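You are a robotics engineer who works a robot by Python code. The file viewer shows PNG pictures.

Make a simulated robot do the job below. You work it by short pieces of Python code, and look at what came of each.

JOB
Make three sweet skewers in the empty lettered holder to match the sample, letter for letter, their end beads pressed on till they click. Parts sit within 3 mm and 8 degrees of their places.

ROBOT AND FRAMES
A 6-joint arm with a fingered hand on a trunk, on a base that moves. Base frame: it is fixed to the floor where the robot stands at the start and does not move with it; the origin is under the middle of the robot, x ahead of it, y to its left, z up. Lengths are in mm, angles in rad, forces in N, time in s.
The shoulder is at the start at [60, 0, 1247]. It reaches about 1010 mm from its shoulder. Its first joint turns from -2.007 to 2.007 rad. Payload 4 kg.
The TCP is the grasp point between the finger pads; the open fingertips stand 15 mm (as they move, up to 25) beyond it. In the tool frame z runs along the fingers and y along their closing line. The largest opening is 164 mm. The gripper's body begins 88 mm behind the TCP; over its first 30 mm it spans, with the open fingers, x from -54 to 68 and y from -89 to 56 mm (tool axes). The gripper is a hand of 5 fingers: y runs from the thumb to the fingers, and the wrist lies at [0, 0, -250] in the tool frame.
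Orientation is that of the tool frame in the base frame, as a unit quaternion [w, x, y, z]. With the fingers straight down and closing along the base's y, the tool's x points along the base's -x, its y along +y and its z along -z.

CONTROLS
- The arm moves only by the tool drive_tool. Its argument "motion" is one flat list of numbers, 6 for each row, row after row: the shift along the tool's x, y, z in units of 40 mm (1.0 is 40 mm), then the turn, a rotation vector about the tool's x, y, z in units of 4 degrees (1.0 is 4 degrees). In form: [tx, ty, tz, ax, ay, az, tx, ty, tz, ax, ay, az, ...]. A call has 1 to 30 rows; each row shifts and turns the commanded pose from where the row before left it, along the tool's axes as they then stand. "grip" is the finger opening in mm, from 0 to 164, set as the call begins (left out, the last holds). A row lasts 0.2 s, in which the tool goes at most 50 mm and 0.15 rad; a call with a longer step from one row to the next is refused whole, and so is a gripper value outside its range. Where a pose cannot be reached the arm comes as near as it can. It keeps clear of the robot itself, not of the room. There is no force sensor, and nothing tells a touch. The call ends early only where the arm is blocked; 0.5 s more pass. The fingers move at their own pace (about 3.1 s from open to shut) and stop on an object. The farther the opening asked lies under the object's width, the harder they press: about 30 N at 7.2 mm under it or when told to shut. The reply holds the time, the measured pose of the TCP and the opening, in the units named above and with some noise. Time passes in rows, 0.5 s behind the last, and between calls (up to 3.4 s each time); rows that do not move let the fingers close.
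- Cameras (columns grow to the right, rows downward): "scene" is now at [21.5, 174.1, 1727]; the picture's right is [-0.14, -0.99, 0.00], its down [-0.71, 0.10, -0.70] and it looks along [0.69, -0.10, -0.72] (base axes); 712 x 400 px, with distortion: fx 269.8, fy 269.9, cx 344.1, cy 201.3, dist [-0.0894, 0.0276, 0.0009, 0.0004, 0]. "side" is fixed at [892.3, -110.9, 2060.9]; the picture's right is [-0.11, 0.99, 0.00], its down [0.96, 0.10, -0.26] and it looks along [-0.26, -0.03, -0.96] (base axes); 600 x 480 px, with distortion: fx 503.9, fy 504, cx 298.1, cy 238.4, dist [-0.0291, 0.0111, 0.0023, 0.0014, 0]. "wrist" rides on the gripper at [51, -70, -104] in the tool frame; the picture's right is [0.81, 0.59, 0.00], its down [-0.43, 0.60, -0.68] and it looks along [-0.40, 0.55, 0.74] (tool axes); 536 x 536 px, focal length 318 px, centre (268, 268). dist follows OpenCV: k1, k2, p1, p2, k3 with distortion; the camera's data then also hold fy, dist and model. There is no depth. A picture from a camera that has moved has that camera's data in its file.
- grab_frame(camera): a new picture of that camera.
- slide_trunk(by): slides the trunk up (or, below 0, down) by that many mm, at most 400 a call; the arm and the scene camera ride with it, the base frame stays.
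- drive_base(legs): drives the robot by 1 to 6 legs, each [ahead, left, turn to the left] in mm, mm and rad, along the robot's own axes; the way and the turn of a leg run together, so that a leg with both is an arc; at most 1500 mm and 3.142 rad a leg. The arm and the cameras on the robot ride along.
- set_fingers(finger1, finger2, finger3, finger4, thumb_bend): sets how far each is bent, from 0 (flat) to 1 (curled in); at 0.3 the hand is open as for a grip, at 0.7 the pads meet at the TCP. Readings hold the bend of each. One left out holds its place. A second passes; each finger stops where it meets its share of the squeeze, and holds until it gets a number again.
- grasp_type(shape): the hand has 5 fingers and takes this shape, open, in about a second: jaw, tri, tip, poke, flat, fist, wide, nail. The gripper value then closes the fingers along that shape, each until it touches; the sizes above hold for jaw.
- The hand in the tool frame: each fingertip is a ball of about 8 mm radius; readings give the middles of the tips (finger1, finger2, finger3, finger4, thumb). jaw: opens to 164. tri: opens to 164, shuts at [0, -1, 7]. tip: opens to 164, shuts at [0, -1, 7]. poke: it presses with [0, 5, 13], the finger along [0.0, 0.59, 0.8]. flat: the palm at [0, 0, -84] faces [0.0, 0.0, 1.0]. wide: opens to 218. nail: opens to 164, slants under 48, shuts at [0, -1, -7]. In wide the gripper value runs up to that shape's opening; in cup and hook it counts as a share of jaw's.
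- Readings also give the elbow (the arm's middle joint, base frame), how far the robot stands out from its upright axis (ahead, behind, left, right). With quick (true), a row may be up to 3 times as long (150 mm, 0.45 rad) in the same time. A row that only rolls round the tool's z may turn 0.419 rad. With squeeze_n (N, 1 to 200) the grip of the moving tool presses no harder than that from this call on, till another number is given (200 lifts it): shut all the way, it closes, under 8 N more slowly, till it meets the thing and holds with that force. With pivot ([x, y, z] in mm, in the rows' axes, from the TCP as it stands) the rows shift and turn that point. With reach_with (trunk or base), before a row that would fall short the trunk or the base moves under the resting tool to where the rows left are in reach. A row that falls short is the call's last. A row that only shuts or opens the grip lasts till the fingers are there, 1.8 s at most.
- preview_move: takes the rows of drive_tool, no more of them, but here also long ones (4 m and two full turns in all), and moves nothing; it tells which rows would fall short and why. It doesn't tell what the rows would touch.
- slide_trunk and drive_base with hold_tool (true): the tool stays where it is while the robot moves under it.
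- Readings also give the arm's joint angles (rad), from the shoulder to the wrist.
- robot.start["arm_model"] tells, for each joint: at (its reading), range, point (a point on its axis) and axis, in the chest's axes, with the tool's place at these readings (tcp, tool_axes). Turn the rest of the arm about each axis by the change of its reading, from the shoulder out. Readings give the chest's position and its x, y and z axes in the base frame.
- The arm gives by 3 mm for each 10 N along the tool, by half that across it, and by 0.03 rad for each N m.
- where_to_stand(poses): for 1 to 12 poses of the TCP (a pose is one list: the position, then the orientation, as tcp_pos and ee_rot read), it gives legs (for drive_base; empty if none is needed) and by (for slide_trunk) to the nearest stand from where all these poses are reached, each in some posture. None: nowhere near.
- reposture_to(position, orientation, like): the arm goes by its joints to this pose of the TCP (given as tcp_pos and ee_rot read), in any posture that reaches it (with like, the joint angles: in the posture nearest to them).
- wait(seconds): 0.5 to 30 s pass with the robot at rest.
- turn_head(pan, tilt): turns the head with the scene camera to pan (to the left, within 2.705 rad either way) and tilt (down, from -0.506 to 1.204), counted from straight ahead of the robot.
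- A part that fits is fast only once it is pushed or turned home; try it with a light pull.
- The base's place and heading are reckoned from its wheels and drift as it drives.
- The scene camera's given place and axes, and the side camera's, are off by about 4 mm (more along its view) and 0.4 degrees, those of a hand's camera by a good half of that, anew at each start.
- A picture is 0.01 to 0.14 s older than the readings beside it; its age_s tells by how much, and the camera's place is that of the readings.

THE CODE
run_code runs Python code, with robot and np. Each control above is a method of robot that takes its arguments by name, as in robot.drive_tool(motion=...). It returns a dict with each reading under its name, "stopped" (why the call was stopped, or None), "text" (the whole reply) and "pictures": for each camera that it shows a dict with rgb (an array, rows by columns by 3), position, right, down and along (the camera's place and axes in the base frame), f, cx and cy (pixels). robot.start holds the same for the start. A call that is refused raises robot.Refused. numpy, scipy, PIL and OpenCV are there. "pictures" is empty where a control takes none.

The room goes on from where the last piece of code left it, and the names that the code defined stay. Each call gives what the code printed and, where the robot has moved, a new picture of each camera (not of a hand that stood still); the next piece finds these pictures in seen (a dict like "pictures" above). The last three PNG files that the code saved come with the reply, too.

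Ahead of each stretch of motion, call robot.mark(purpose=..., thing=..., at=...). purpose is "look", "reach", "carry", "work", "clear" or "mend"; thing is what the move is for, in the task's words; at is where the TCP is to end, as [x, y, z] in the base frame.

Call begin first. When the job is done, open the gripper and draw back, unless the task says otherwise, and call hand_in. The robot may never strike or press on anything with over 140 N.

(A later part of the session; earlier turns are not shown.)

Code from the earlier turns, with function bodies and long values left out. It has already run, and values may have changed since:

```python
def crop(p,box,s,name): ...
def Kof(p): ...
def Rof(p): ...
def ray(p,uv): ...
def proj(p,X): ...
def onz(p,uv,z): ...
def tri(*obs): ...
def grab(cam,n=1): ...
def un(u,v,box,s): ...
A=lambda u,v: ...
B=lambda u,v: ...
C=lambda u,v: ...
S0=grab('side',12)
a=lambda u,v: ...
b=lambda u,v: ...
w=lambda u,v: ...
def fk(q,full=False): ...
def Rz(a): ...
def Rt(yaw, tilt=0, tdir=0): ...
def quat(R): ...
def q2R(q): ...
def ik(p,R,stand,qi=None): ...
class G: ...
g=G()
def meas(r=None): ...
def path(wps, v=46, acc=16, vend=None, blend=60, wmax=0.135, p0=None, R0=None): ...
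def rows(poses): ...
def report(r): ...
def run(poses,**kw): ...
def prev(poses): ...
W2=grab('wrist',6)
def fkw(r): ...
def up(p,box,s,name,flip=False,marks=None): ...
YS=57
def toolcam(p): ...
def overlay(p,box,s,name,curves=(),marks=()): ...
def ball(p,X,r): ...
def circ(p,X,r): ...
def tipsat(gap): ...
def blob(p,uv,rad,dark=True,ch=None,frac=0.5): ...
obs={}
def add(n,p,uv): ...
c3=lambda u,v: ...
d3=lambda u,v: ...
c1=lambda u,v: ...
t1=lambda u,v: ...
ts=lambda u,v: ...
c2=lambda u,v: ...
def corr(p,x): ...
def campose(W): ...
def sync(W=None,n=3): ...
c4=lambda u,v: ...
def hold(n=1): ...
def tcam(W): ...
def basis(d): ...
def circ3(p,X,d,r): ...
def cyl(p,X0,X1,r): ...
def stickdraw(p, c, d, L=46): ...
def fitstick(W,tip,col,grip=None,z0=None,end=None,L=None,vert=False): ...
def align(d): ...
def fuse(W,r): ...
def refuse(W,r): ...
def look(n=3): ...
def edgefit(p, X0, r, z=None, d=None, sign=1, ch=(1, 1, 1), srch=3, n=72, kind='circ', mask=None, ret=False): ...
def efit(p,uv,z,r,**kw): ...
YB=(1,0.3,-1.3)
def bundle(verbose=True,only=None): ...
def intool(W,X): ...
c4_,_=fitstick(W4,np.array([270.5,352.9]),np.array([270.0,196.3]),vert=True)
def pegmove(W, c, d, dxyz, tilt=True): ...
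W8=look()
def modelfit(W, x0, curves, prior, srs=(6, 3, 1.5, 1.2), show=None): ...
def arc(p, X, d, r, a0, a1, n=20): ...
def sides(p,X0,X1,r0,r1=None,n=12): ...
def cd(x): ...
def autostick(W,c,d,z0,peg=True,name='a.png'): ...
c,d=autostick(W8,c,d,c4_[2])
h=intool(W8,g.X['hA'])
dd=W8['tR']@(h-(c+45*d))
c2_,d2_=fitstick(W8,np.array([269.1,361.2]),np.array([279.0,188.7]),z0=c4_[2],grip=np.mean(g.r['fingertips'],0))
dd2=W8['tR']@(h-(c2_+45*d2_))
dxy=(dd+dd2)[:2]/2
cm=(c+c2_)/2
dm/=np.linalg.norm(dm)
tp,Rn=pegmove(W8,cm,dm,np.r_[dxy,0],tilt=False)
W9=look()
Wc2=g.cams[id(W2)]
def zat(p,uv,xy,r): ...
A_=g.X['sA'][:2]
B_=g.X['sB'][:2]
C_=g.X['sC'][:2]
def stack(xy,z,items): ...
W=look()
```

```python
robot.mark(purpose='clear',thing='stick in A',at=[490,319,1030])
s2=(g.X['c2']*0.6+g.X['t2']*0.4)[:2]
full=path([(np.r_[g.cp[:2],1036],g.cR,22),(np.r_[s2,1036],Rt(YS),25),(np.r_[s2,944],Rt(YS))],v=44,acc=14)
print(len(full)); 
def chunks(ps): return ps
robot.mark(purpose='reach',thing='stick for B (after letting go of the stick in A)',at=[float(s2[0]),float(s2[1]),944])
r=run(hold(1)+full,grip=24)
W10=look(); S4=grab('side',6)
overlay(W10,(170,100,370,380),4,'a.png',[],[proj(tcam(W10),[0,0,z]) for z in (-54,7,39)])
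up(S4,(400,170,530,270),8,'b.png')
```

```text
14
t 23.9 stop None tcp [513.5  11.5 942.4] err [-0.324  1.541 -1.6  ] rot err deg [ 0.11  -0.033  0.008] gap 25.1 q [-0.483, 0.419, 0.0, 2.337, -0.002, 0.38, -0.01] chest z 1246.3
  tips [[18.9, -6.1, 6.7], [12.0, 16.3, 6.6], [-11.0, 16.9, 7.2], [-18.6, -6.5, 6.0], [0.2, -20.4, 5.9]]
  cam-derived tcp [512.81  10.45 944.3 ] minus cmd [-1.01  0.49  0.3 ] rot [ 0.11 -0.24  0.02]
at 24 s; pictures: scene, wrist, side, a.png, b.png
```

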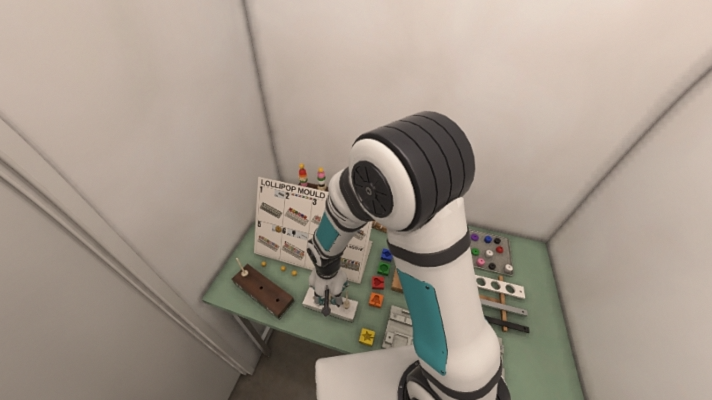

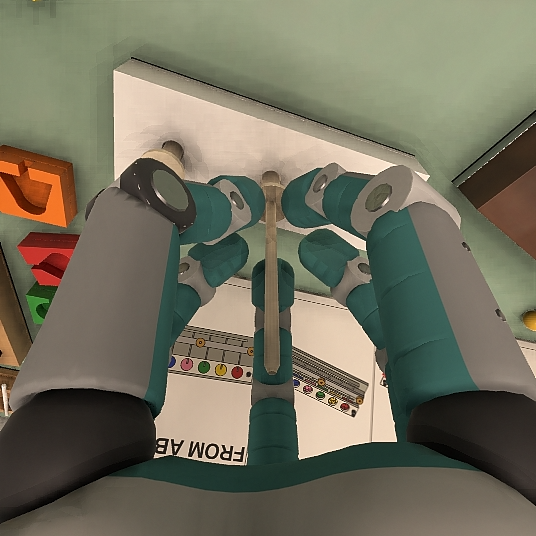

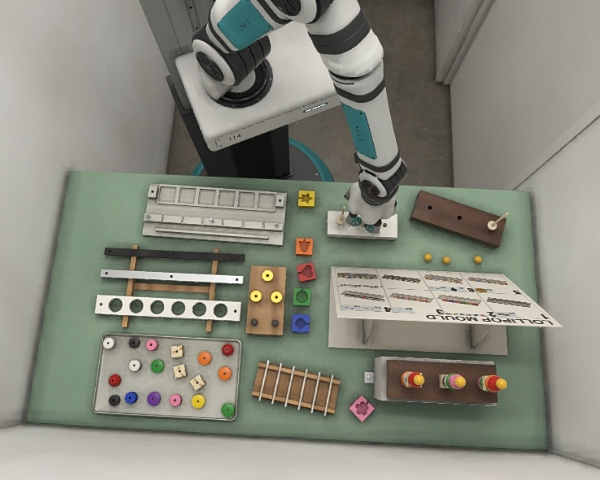

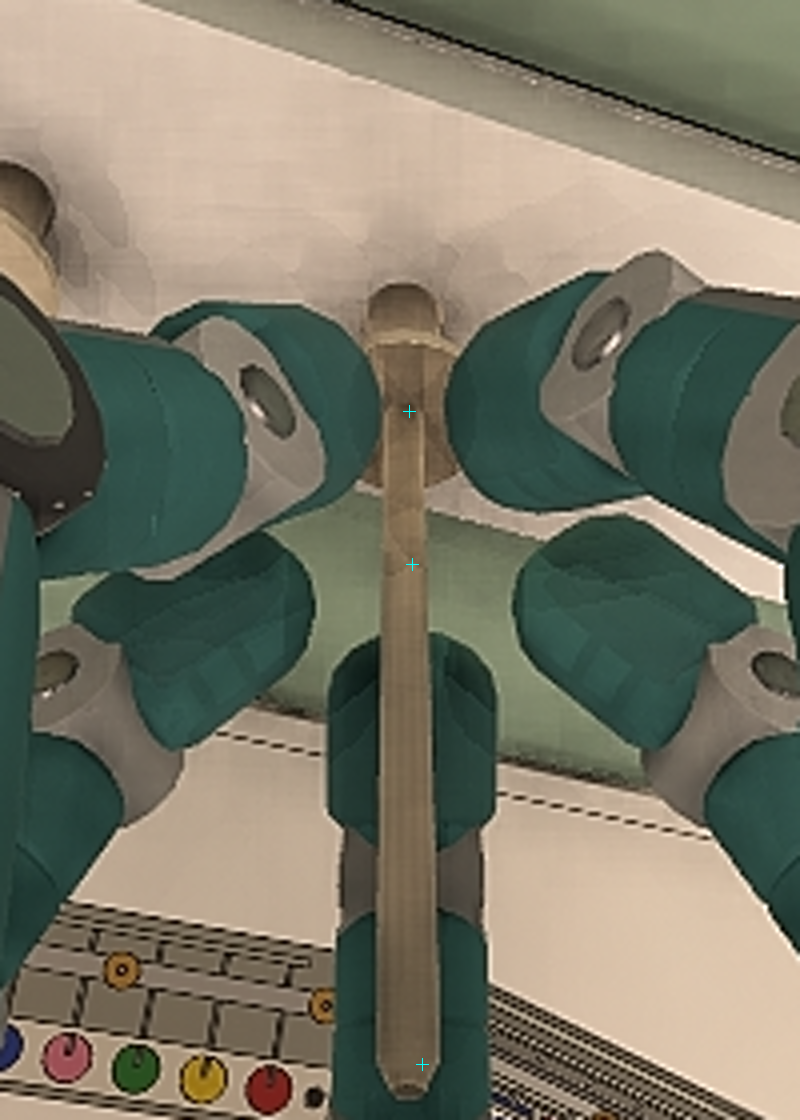

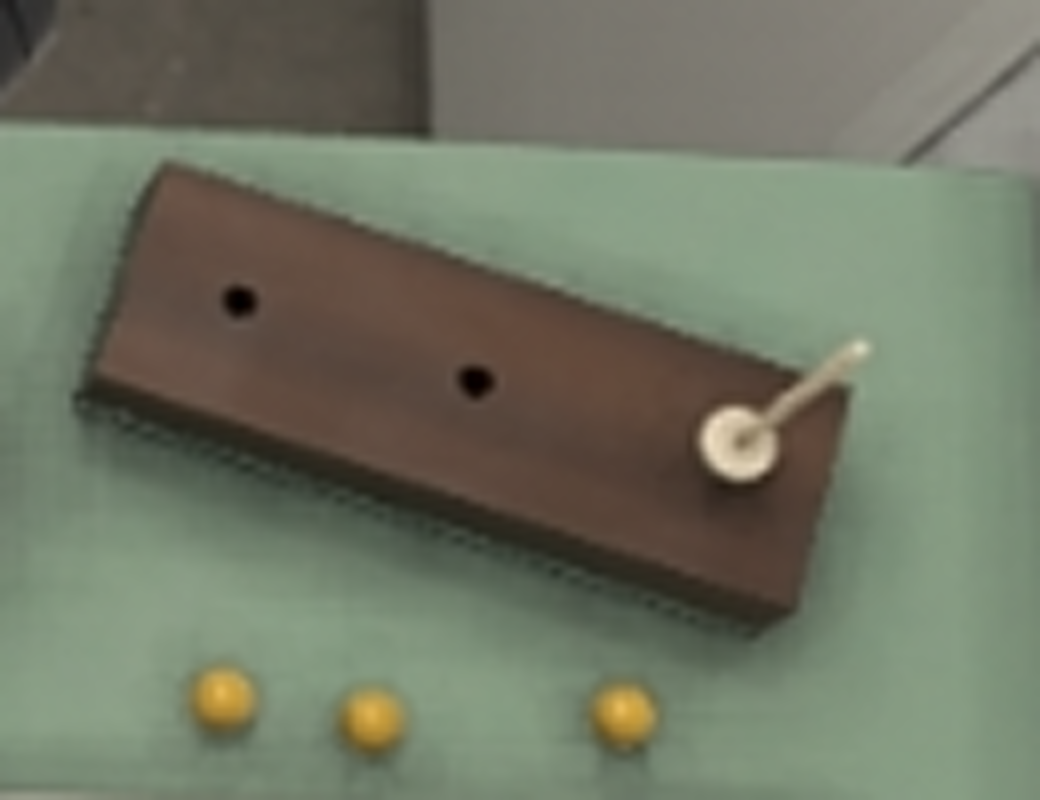

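```python
c0,d0=fitstick(W10,np.array([271.6,372.3]),np.array([270.4,201.5]),vert=True)
r=run(hold(1),grip=0,squeeze_n=8)
hB=g.X['hB']
zt=886.3+10+49+39.5
robot.mark(purpose='carry',thing='stick for B',at=[float(hB[0]),float(hB[1]),950])
r=run(path([(g.cp+[0,0,56],None,12),(np.r_[hB[:2],1000],None,12),(np.r_[hB[:2],zt],None)],v=40,acc=11))
W11=look(); up(W11,(225,110,335,400),4.5,'a.png')
```

```text
collar [ 0.358 -2.158 36.775] dir deg [0.073 0.051] at grip [ 0.323 -2.183  9.   ] res [-0.4  0.   0.2 -0.   0.4  0.3]
t 25.6 stop None tcp [513.5  11.7 942.6] err [-0.324  1.741 -1.4  ] rot err deg [ 0.22  -0.065  0.008] gap 0.2 q [-0.483, 0.419, 0.0, 2.337, -0.002, 0.38, -0.01] chest z 1246.3
  tips [[8.3, -3.3, 11.2], [4.1, 4.9, 9.8], [-5.0, 5.3, 10.8], [-8.1, -3.5, 7.7], [-0.4, -8.0, 6.7]]
t 28.5 stop None tcp [472.9 244.5 985.2] err [-0.239 -0.014  0.4  ] rot err deg [ 0.11  -0.033  0.008] gap 0.2 q [-0.777, 0.677, 0.0, 1.688, -0.003, 0.771, 0.284] chest z 1245.0
  tips [[5.7, -1.5, 9.9], [3.4, 6.6, 9.3], [-7.1, 5.0, 11.9], [-10.1, -3.4, 8.4], [0.4, -7.5, 6.1]]
  cam-derived tcp [471.7  245.62 985.18] minus cmd [-1.44  1.1   0.38] rot [ 0.11 -0.22 -0.01]
at 29 s; pictures: scene, wrist, side, a.png
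```

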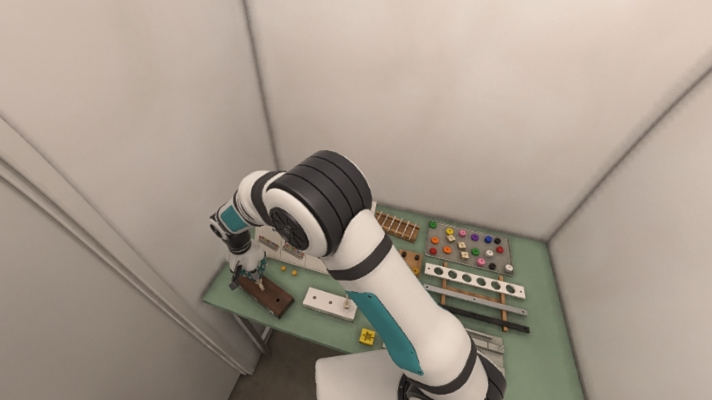

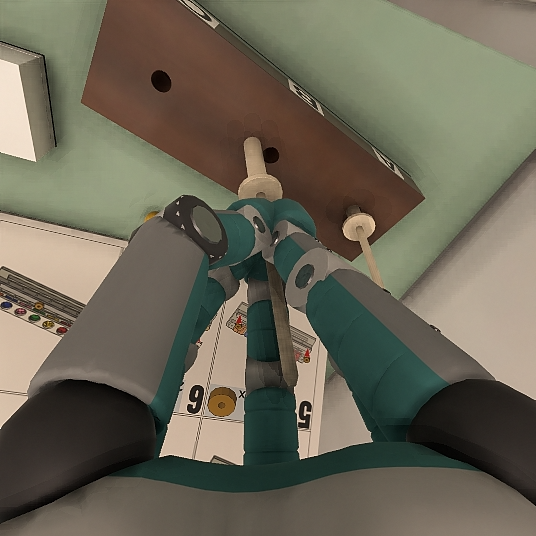

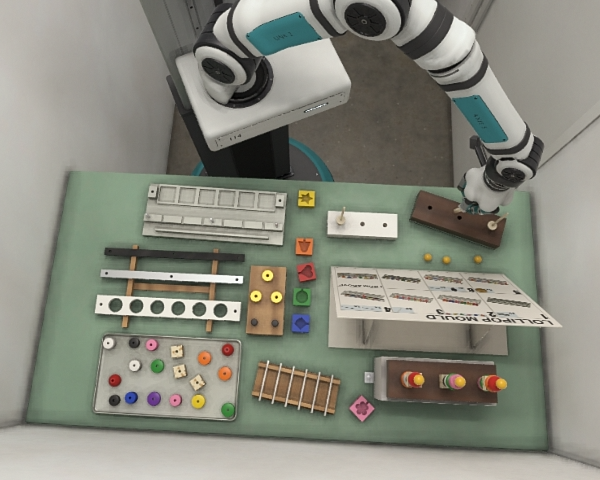

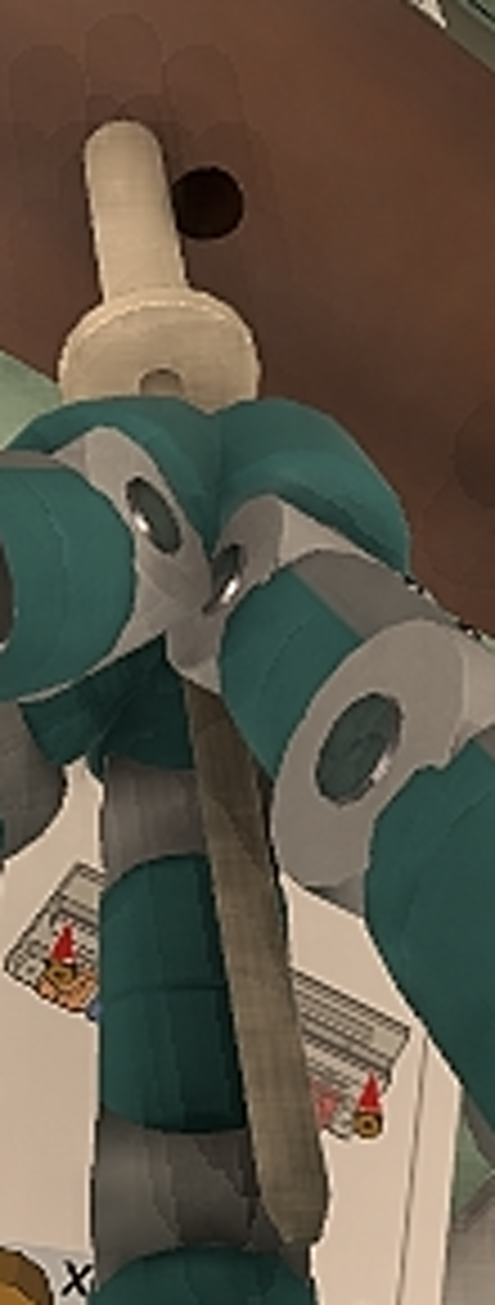

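```python
add('hC',W11,efit(W11,(161,81),886.3,5.5)); add('hB',W11,efit(W11,(270.8,154.6),886.3,5.5,mask=lambda e:e[:,0]>266.5))
add('cA',W11,efit(W11,(359,227),910,11,mask=lambda e:e[:,1]>221)); add('cA',S0,un(739,443,(400,170),8))
bundle(only=['hB','hC','cA']); HE=g.he.copy()
c,d=fitstick(W11,un(303,1240,(225,110),4.5),un(161,388,(225,110),4.5),z0=38.3,grip=np.mean(g.r['fingertips'],0))
h=intool(W11,g.X['hB']); dd=W11['tR']@(h-(c+45*d)); print('peg end -> hole',dd)
p=tcam(W11)
overlay(W11,(225,110,335,400),4.5,'a.png',[circ3(p,c+44*d,d,5),circ3(p,c+3*d,d,11),circ3(p,c,d,2.5)]+sides(p,c-40*d,c-90*d,2.5))
```

```text
efit [160.79  81.06] r 5.52 res 0.12 n 59
   efit [270.46 155.  ] r 5.42 res 0.11 n 39
   efit [358.51 227.75] r 9.45 res 0.20 n 33
hand-eye [-1.724 -0.111  0.364] [ 0.085 -0.129  0.071] side [ 3.245 -6.441  0.209] [ 0.217 -0.039  0.113]
hB [473.1 244.6 886.3] [0.8 0.5 0.9] [[0.0, -0.1], [0.2, -0.1], [-0.1, 0.0], [0.1, -0.0], [0.1, 0.1], [-0.1, -0.0], [-0.0, 0.0]]
hC [455.6 171.4 886.2] [0.7 0.5 0.9] [[0.0, -0.0], [-0.1, -0.1], [-0.0, -0.2], [0.0, 0.0], [0.0, 0.2], [-0.0, -0.0]]
cA [491.2 317.8 907.1] [0.9 0.7 1.2] [[-0.0, -0.0], [0.1, -0.0]]
collar [-2.208 -7.046 38.136] dir deg [  0.49  -12.772] at grip [-2.463 -0.383  9.   ] res [ 0.1 -0.   0.  -0.  -0.9 -0.3 -0.2]
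peg end -> hole [  8.414  15.087 -16.852]
at 29 s; pictures: a.png
```

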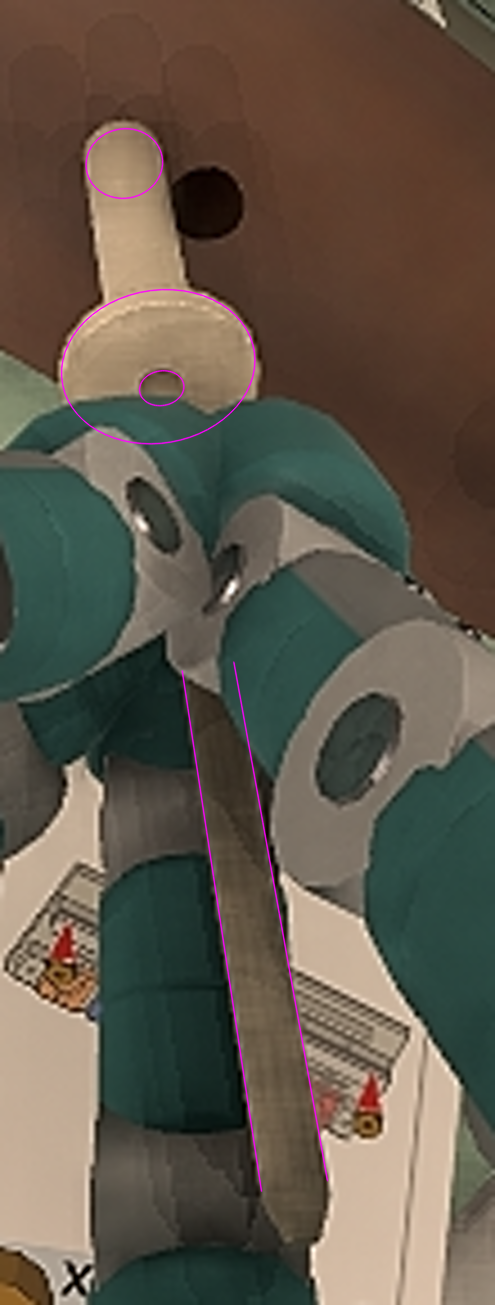

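```python
tp,Rn=pegmove(W11,c,d,np.r_[dd[:2],dd[2]+6.5])
r=run(path([(tp,Rn)],v=25,acc=12))
W12=look()
p=tcam(W12)
overlay(W12,(225,110,335,400),4.5,'a.png',[circ3(p,c+44*d,d,5),circ3(p,c+3*d,d,11),circ3(p,c,d,2.5)]+sides(p,c-40*d,c-90*d,2.5))
up(W12,(220,110,300,210),10,'b.png')
```

```text
t 30.2 stop None tcp [470.8 245.  974.6] err [-0.235  0.409 -1.582] rot err deg [ 0.093 -0.398  0.002] gap 0.2 q [-0.815, 0.602, 0.0, 1.878, -0.183, 0.456, 0.475] chest z 1245.0
  tips [[5.7, -1.5, 9.9], [2.8, 6.4, 9.5], [-7.6, 5.5, 11.0], [-10.1, -3.4, 8.4], [0.4, -7.7, 6.6]]
  cam-derived tcp [470.24 244.8  975.06] minus cmd [-0.79  0.21 -1.12] rot [ 0.01 -0.36 -0.13]
at 30 s; pictures: scene, wrist, side, a.png, b.png
```

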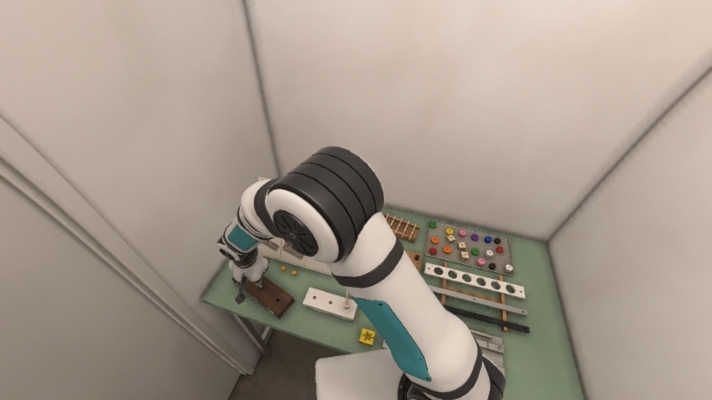

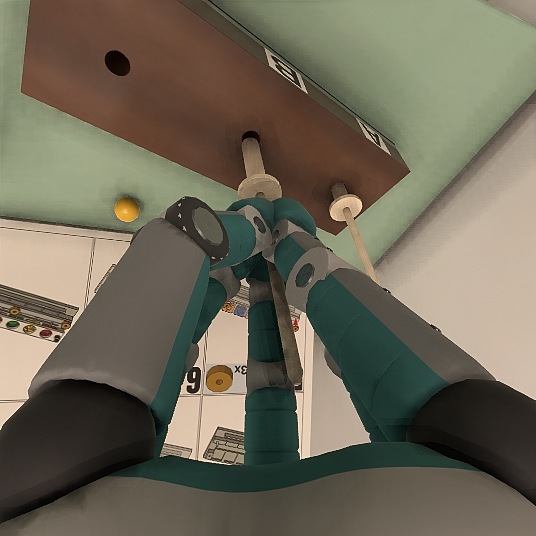

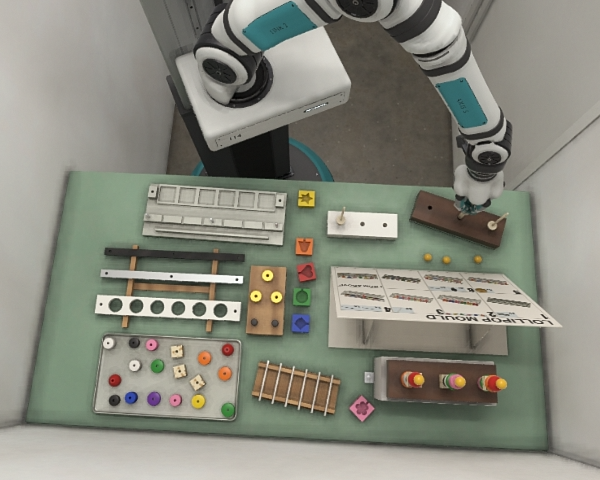

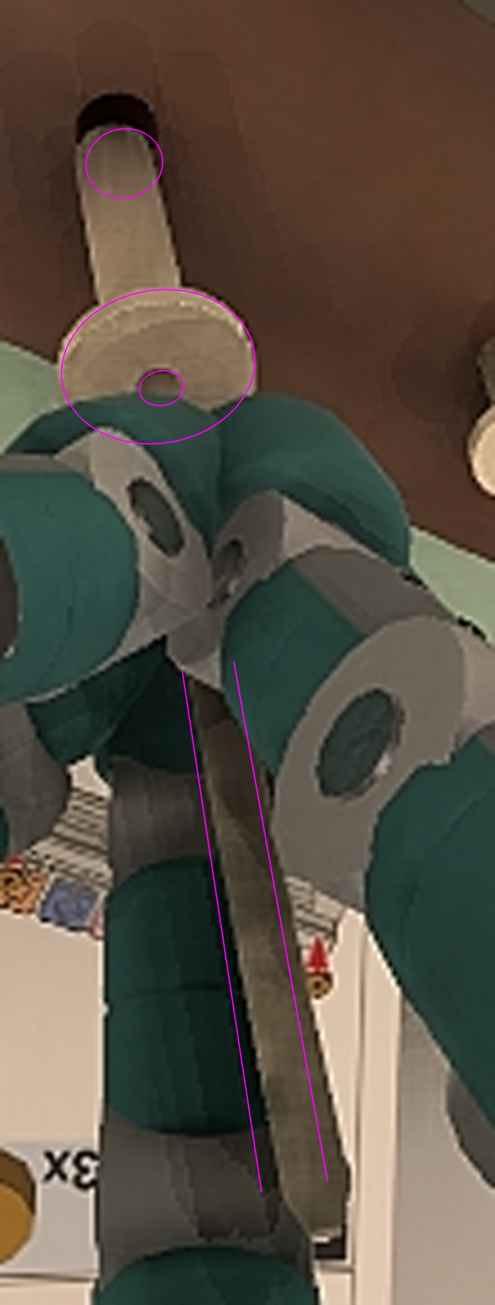

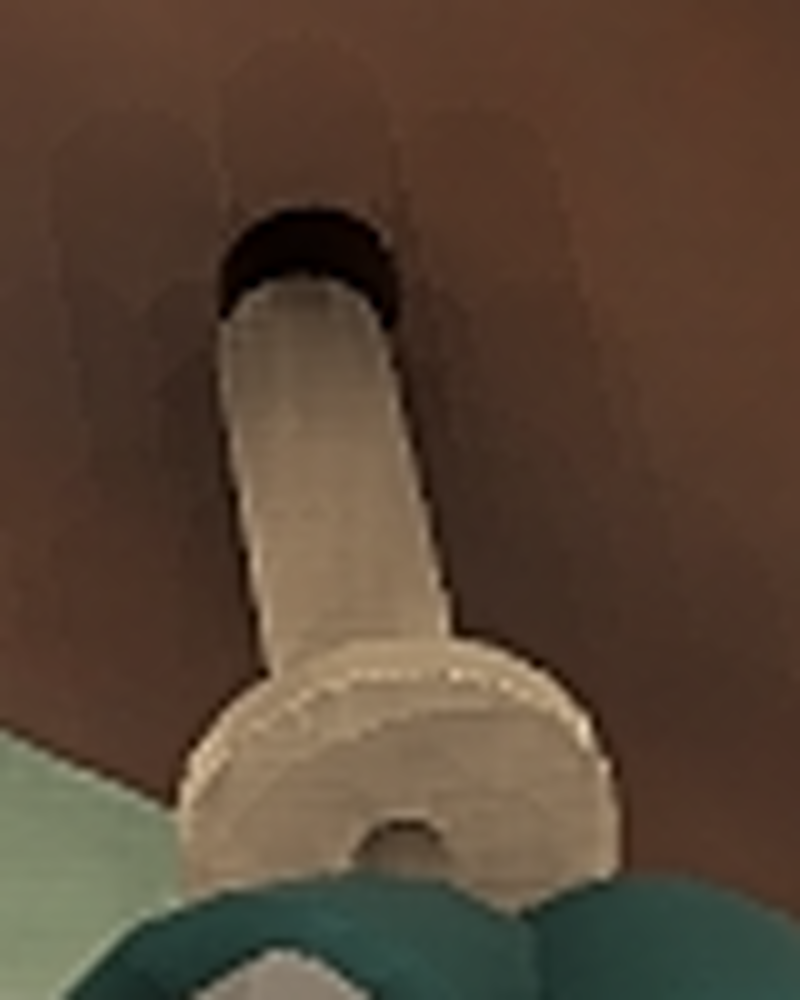

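```python
add('hC',W12,efit(W12,(118,63),886.3,5.5)); add('hB',W12,efit(W12,(250.6,138.5),886.3,5.5,mask=lambda e:e[:,1]<139))
add('b3',W12,efit(W12,(127,209),860.5,9,kind='ball',ch=YB,sign=-1))
add('cA',W12,efit(W12,(346,208),908,11,mask=lambda e:e[:,1]>205))
bundle(only=['hB','cA']); HE=g.he.copy()
c,d=fitstick(W12,un(325,1234,(225,110),4.5),un(401,858,(220,110),10),z0=38.2,grip=np.mean(g.r['fingertips'],0))
h=intool(W12,g.X['hB']); dd=W12['tR']@(h-(c+45*d)); print('peg end -> hole',dd, 'tilt',np.degrees(W12['tR']@d)[:2])
assert np.linalg.norm(dd[:2])<2.2
tp,Rn=pegmove(W12,c,d,np.r_[dd[:2],-1])
r=run([(tp,Rn)]+[(tp+[0,0,z],Rn) for z in (-3,-7,-13,-20,dd[2]+1-21.5)])
W=look(); up(W,(220,110,400,260),6,'a.png'); print('collar',g.p+g.R@c)
```

```text
efit [117.23  63.14] r 5.45 res 0.11 n 59
   efit [250.38 138.82] r 5.39 res 0.10 n 30
   efit [126.63 209.52] r 8.84 res 0.18 n 59
   efit [345.45 209.07] r 9.39 res 0.18 n 34
hand-eye [-1.627 -0.063  0.642] [ 0.076 -0.098  0.078] side [ 4.023 -6.39   0.535] [ 0.222 -0.003  0.085]
hB [473.4 244.5 886. ] [0.8 0.5 0.9] [[0.0, -0.1], [0.2, -0.1], [-0.1, -0.0], [0.1, -0.0], [0.0, 0.0], [-0.1, -0.0], [-0.2, -0.0], [0.1, 0.1]]
cA [491.5 317.8 906.7] [0.9 0.7 1.1] [[-0.0, -0.0], [0.1, -0.0], [-0.0, 0.0]]
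collar [-2.447 -7.357 38.237] dir deg [ -0.609 -13.33 ] at grip [-2.127 -0.363  9.   ] res [ 0.1 -0.   0.   0.  -0.4 -0.2  0.1]
peg end -> hole [-0.762  0.74  -5.442] tilt [ 0.799 -1.225]
t 31.8 stop None tcp [472.6 247.7 959.2] err [1.156 4.162 9.91 ] rot err deg [ 0.782 -0.445  0.005] gap 0.2 q [-0.805, 0.634, 0.0, 1.885, -0.154, 0.387, 0.447] chest z 1246.4
  tips [[5.3, 0.8, 8.8], [2.6, 8.0, 10.4], [-5.9, 7.1, 11.2], [-10.2, -0.1, 8.2], [0.2, -6.4, 5.3]]
  cam-derived tcp [469.94 246.96 959.08] minus cmd [-1.5   3.42  9.79] rot [ 0.81 -0.44  0.  ]
collar [473.97  248.187 920.227]
at 32 s; pictures: scene, wrist, side, a.png
```

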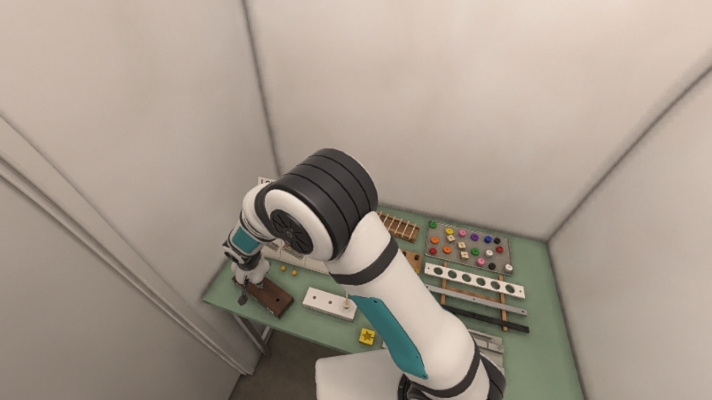

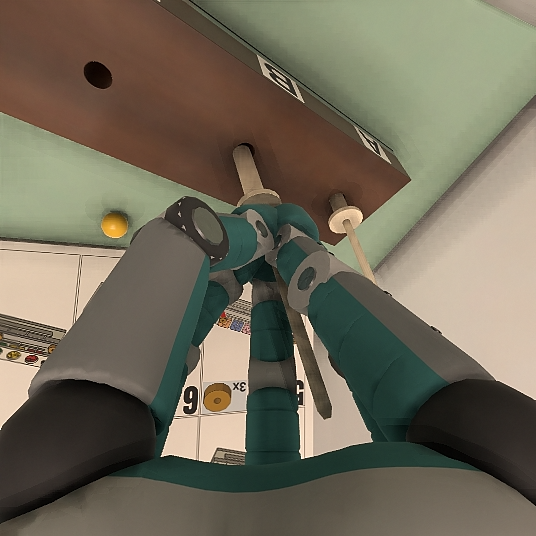

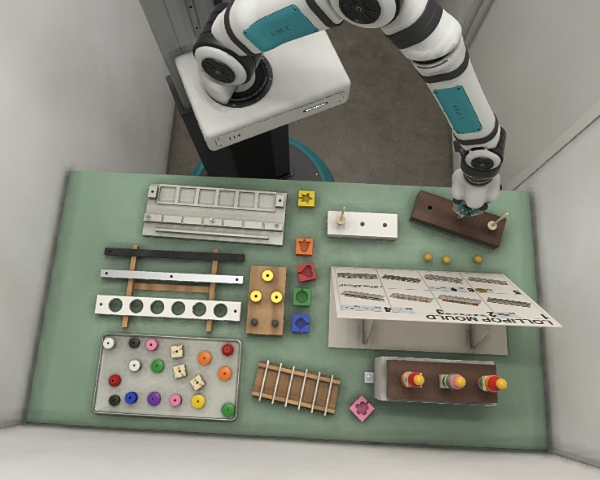

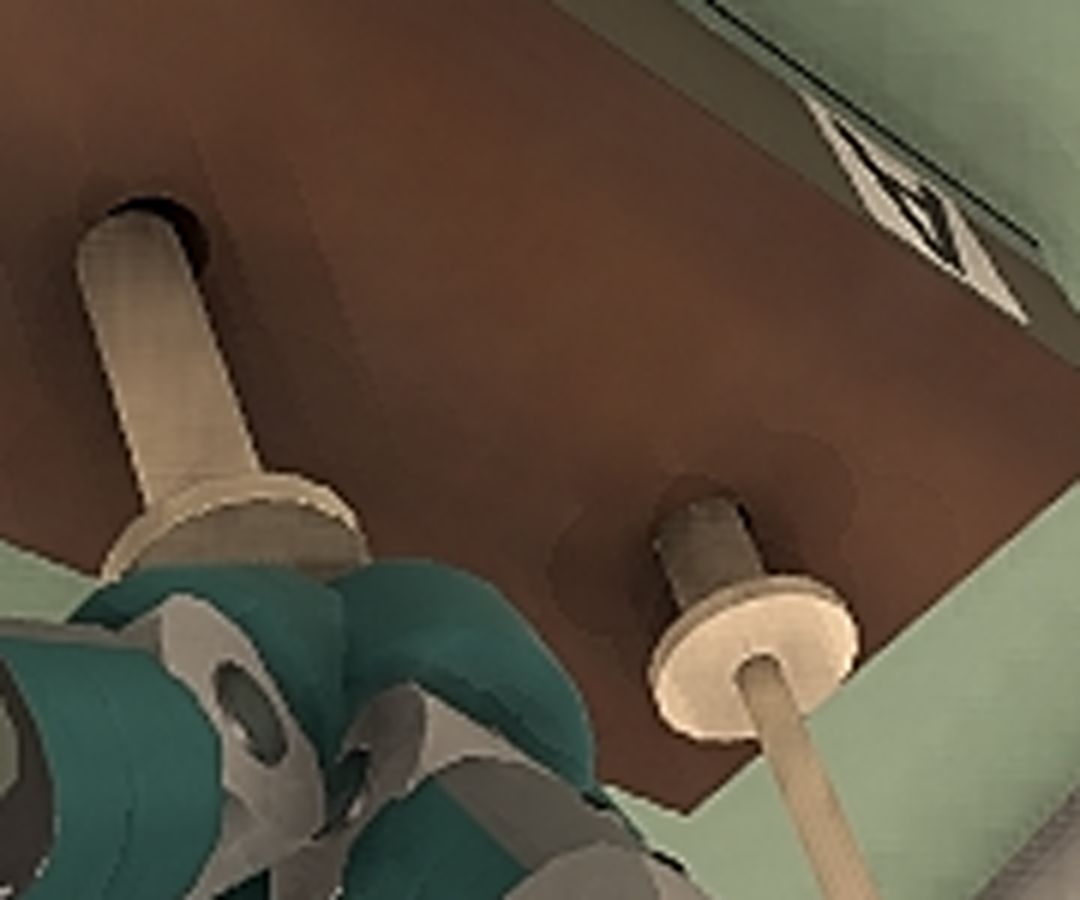

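```python
Wj=W
robot.mark(purpose='mend',thing='stick for B',at=(g.cp+[0,0,15]).tolist())
r=run(path([(g.cp+[0,0,14.5],None)],v=10,acc=8))
W13=look(); up(W13,(210,120,310,220),10,'a.png'); up(W13,(270,340,350,440),8,'b.png')
```

```text
t 32.9 stop None tcp [470.7 243.4 962.8] err [-0.744 -0.138 -0.99 ] rot err deg [-0.181 -0.041  0.025] gap 0.2 q [-0.803, 0.621, 0.0, 1.89, -0.14, 0.407, 0.433] chest z 1247.1
  tips [[4.5, -0.1, 10.2], [2.6, 8.0, 10.4], [-7.4, 7.8, 11.4], [-10.8, -1.0, 7.7], [-0.4, -6.8, 5.8]]
  cam-derived tcp [471.45 243.22 963.61] minus cmd [ 0.01 -0.31 -0.18] rot [ 0.08 -0.12 -0.09]
at 33 s; pictures: scene, wrist, side, a.png, b.png
```

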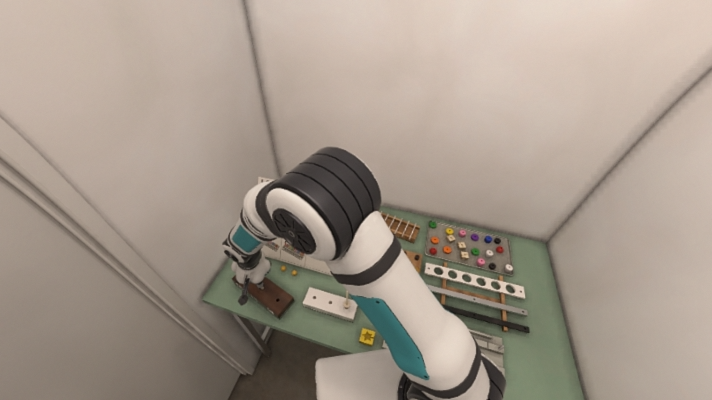

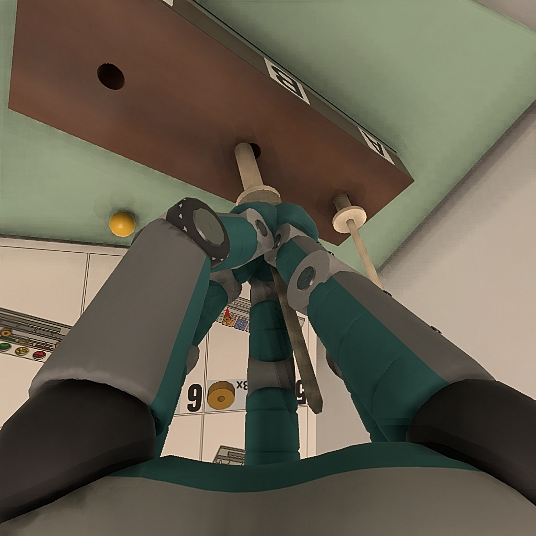

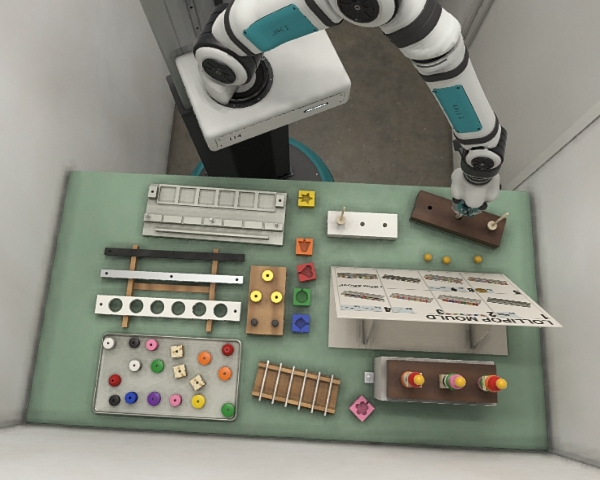

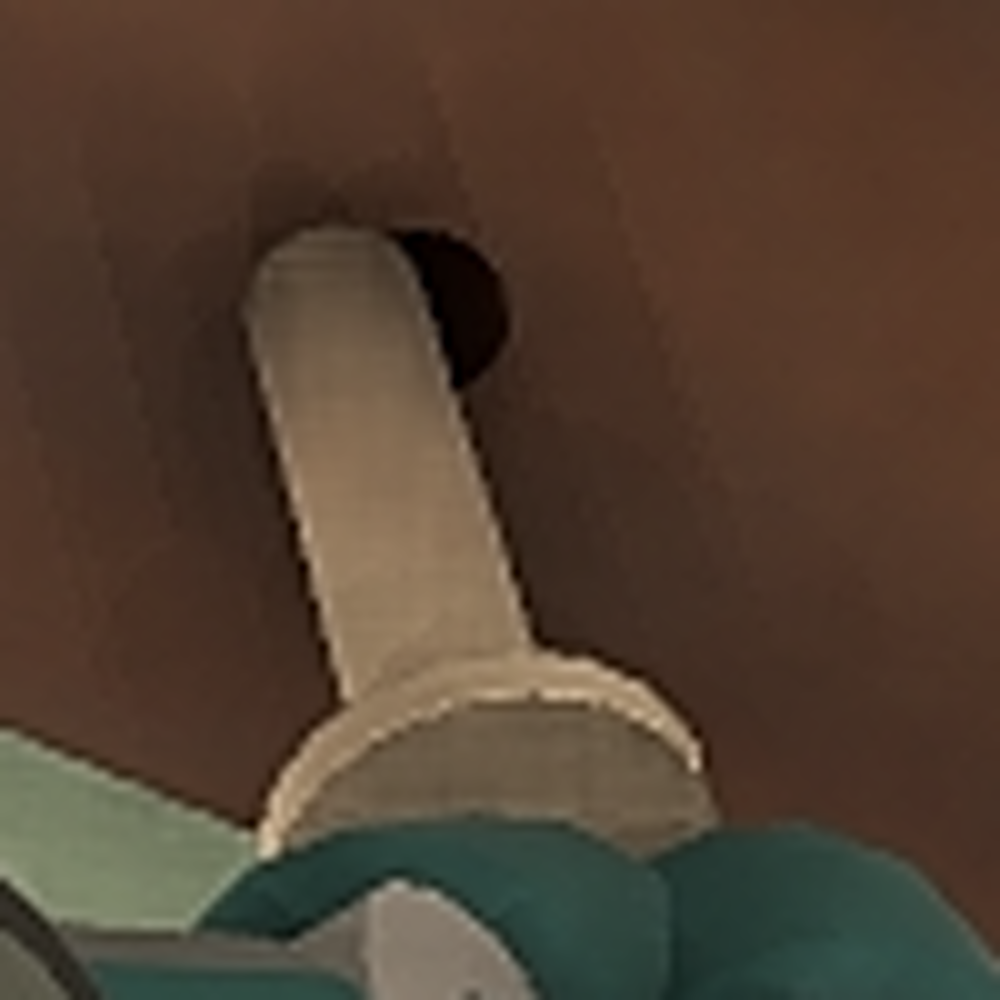

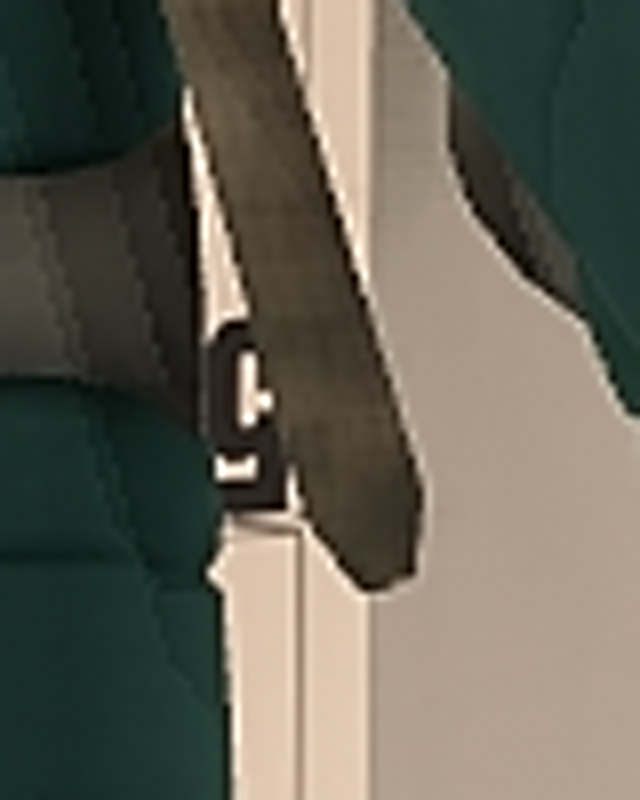

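```python
obs['cA']=[obs['cA'][1]]
add('hC',W13,efit(W13,(110,76),886.3,5.5)); add('hB',W13,efit(W13,(251.5,151.5),886.3,5.5,mask=lambda e:(e[:,0]>252)&(e[:,1]<157)))
add('b3',W13,efit(W13,(121,223),860.5,9,kind='ball',ch=YB,sign=-1))
add('hC',Wj,efit(Wj,(97.5,75),886.3,5.5)); add('hB',Wj,efit(Wj,(244.8,151.5),886.3,5.5,mask=lambda e:((e[:,0]>251)&(e[:,1]<155))|((e[:,1]<144.5)&(e[:,0]>240)),srch=2))
add('b3',Wj,efit(Wj,(114,225),860.5,9,kind='ball',ch=YB,sign=-1))
bundle(only=['hB','hC']); HE=g.he.copy()
def autostick(W,c,d,tips,Lp=None,z0=None,name='a.png',box=(210,120,340,430),hole=None):
    p=tcam(W); grip=np.mean(tips,0)
    def curves(x):
        c,d=cd(x); b=x[6]; L=x[5]
        return [arc(p,c+3*d,d,11+b,35,75,10),arc(p,c+3*d,d,11+b,-75,-35,10),arc(p,c,d,11,-40,40,14),arc(p,c+L*d,d,5+b,-75,75,16)]+sides(p,c-72*d,c-89*d,2.5+b/2,n=10)+sides(p,c-91*d,c-93.5*d,2.2+b/2,1.4+b/2,n=4)+[arc(p,c-94*d,d,1.25+b/2,130,230,6)]+sides(p,c+22*d,c+40*d,5+b,n=10)
    def prior(x):
        c,d=cd(x); gp=c+d*(grip[2]-c[2])/d[2]
        return np.r_[(gp[:2]-grip[:2])/0.25,0 if z0 is None else (c[2]-z0)/0.2,0 if Lp is None else (x[5]-Lp)/0.05,x[6]/0.2]
    x,res,n,N=modelfit(W,np.r_[c,d[:2]/d[2],Lp or 45,0],curves,prior,srs=(3,2,1.5,1.2)); c,d=cd(x)
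    print('stick: collar',c,'dir',np.degrees(d[:2]),'L %.1f b %.2f res %.2f n %d/%d'%(x[5],x[6],res,n,N),'world tilt',np.degrees(W['tR']@d)[:2],'grip off',(c+d*(grip[2]-c[2])/d[2]-grip)[:2])
    dd=None;cv=curves(x)
    if hole is not None:
        h=intool(W,g.X[hole]); dd=W['tR']@(h-(c+x[5]*d)); print('   peg end -> hole',dd); cv.append(circ3(p,h,W['tR'][2],5.5))
    overlay(W,box,4.5,name,cv); return c,d,dd
tj=g.log[-2][2]['fingertips']; t13=g.r['fingertips']; t12=g.log[-3][2]['fingertips']
c,d=fitstick(W13,un(388,580,(270,340),8),un(495,860,(210,120),10),grip=np.mean(t13,0))
c13,d13,dd13=autostick(W13,c,d,t13,hole='hB')
c,d=fitstick(Wj,np.array([326.5,417]),np.array([258.5,208.5]),grip=np.mean(tj,0))
cj,dj,_=autostick(Wj,c,d,tj,hole='hB',name='b.png')
c,d=fitstick(W12,un(325,1234,(225,110),4.5),un(401,858,(220,110),10),grip=np.mean(t12,0))
_=autostick(W12,c,d,t12,hole='hB',name='c.png')
```

```text
efit [110.72  76.58] r 5.49 res 0.11 n 59
   efit [250.23 151.77] r 5.86 res 0.10 n 20
   efit [122.03 223.93] r 8.92 res 0.16 n 59
   efit [97.76 75.13] r 5.46 res 0.12 n 59
   efit [244.17 151.77] r 5.74 res 0.09 n 23
   efit [114.43 225.18] r 8.84 res 0.19 n 59
hand-eye [-1.57  -0.11   1.234] [ 0.063 -0.08   0.091] side [ 4.913 -6.043  1.472] [0.225 0.035 0.075]
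hB [473.8 244.4 885.4] [0.8 0.5 0.9] [[0.0, -0.1], [0.2, -0.1], [-0.2, 0.0], [0.1, 0.0], [0.0, 0.1], [-0.1, 0.0], [-0.3, 0.0], [0.0, 0.2], [0.1, -0.1], [0.1, -0.1]]
hC [456.2 171.4 885.2] [0.8 0.5 0.9] [[0.1, 0.0], [-0.1, -0.1], [0.0, -0.2], [-0.0, 0.0], [0.0, 0.2], [0.2, -0.0], [-0.1, -0.1], [-0.0, 0.1], [-0.0, 0.1]]
collar [-3.075 -6.714 30.004] dir deg [ -0.98  -20.762] at grip [-2.69   1.453  9.   ] res [ 0.1 -0.   0.  -0.  -0.4 -0.2]
stick: collar [-3.357 -6.288 29.471] dir [ -2.535 -17.59 ] L 48.7 b 0.07 res 0.15 n 94/104 world tilt [-1.099 -4.868] grip off [-0.109 -1.29 ]
   peg end -> hole [1.15  5.408 0.72 ]
collar [-3.388 -6.629 27.775] dir deg [ -2.079 -22.47 ] at grip [-2.647  1.382  9.   ] res [ 0.2 -0.1  0.  -0.  -1.  -0.4]
stick: collar [-3.423 -5.614 27.492] dir [ -3.561 -19.044] L 50.0 b 0.04 res 0.11 n 92/104 world tilt [-0.715 -5.881] grip off [-0.587 -0.885]
   peg end -> hole [-0.19   2.514  3.508]
collar [-2.552 -7.201 38.467] dir deg [ -0.786 -13.04 ] at grip [-2.137 -0.313  9.   ] res [ 0.1 -0.   0.  -0.  -0.4 -0.2]
stick: collar [-2.599 -7.208 38.454] dir [ -0.633 -13.299] L 44.7 b 0.07 res 0.12 n 104/104 world tilt [ 0.837 -1.212] grip off [-0.505 -0.058]
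   peg end -> hole [-0.618  0.773 -5.889]
at 33 s; pictures: a.png, b.png, c.png
```

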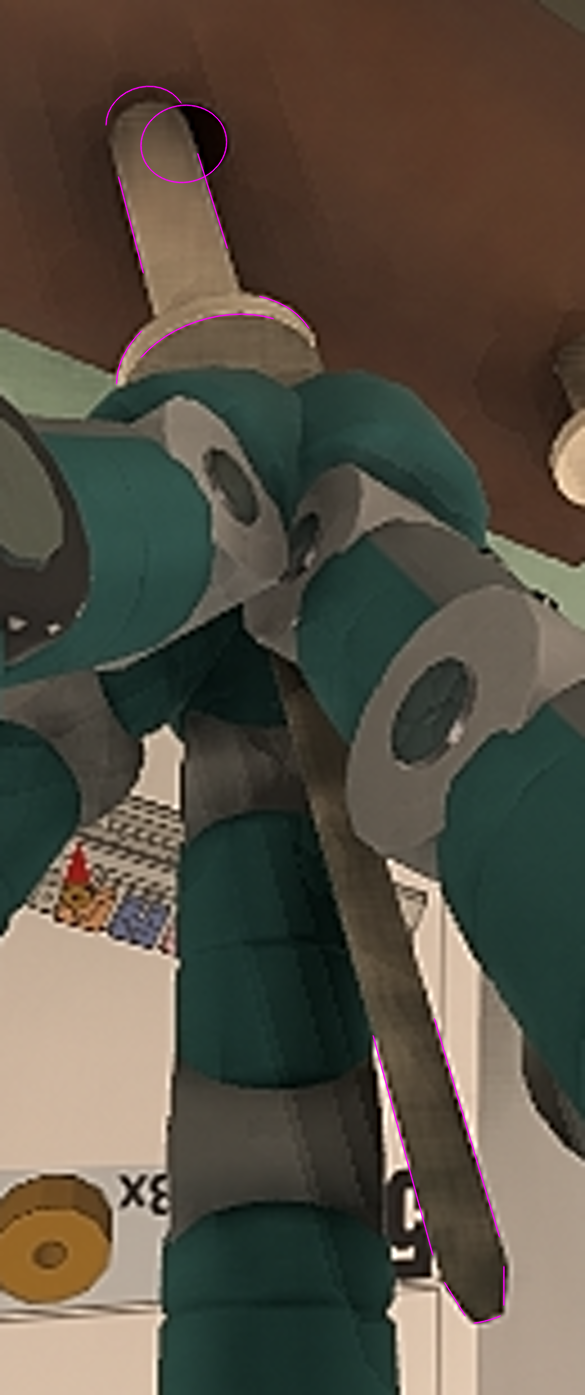

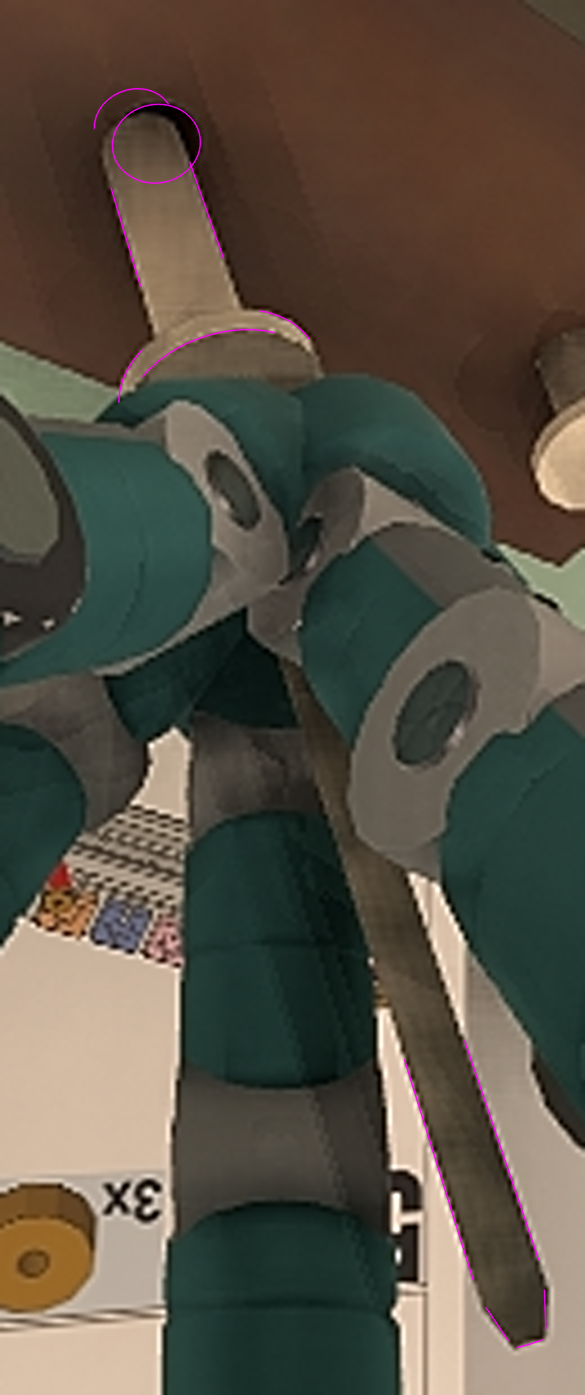

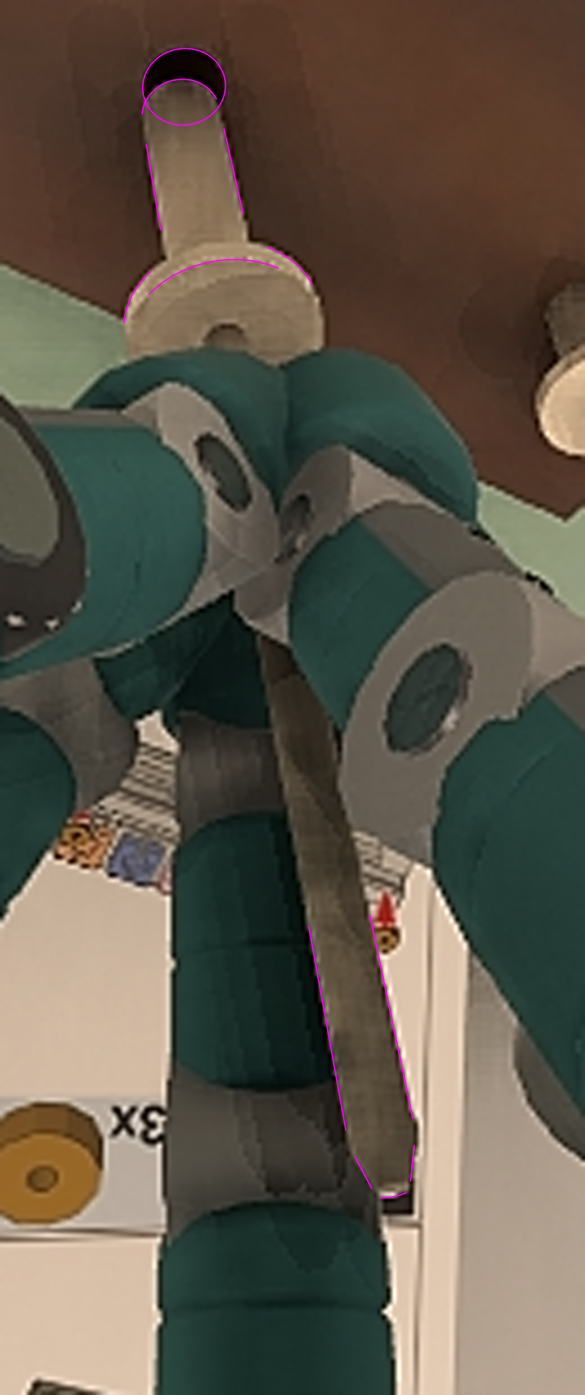

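```python
_=autostick(Wj,cj,dj,tj,Lp=44.7,hole='hB',name='b.png')
c,d,dd=autostick(W13,c13,d13,t13,Lp=44.7,hole='hB',name='b.png')
tp,Rn=pegmove(W13,c,d,np.r_[dd[:2],0.5])
r=run(path([(tp,Rn)],v=10,acc=6))
W14=look()
add('hC',W14,efit(W14,proj(corr(W14,HE),g.X['hC']),885.4,5.5)); add('b3',W14,efit(W14,proj(corr(W14,HE),g.X['b3']),860,9,kind='ball',ch=YB,sign=-1))
up(W14,(210,120,310,220),10,'a.png')
c,d,_=autostick(W14,c,d,g.r['fingertips'],Lp=44.7,name='b.png')
```

```text
stick: collar [-3.415 -5.607 27.517] dir [ -3.543 -19.073] L 44.7 b 0.05 res 0.12 n 102/104 world tilt [-0.746 -5.897] grip off [-0.583 -0.858]
   peg end -> hole [-0.231  1.964 -1.765]
stick: collar [-3.367 -6.323 29.548] dir [ -2.328 -18.033] L 44.7 b 0.06 res 0.12 n 102/104 world tilt [-1.524 -5.143] grip off [-0.19  -1.117]
   peg end -> hole [ 1.407  5.302 -3.189]
t 34.1 stop None tcp [469.2 240.  963.7] err [-1.652 -2.094 -0.677] rot err deg [-0.01  -0.091 -0.036] gap 0.2 q [-0.806, 0.588, 0.0, 1.972, -0.23, 0.267, 0.529] chest z 1247.3
  tips [[4.5, -0.1, 10.2], [2.6, 8.0, 10.4], [-7.4, 7.8, 11.4], [-10.8, -1.0, 7.7], [-0.6, -7.2, 5.6]]
  cam-derived tcp [470.53 241.86 964.21] minus cmd [-0.32 -0.24 -0.17] rot [-0.03 -0.21 -0.04]
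   efit [97.08 76.52] r 5.56 res 0.12 n 59
   efit [111.54 222.88] r 8.96 res 0.20 n 59
stick: collar [-3.389 -6.69  29.562] dir [ -2.154 -18.295] L 44.7 b 0.03 res 0.12 n 101/104 world tilt [-0.224 -0.117] grip off [-0.235 -1.277]
at 34 s; pictures: scene, wrist, side, a.png, b.png
```

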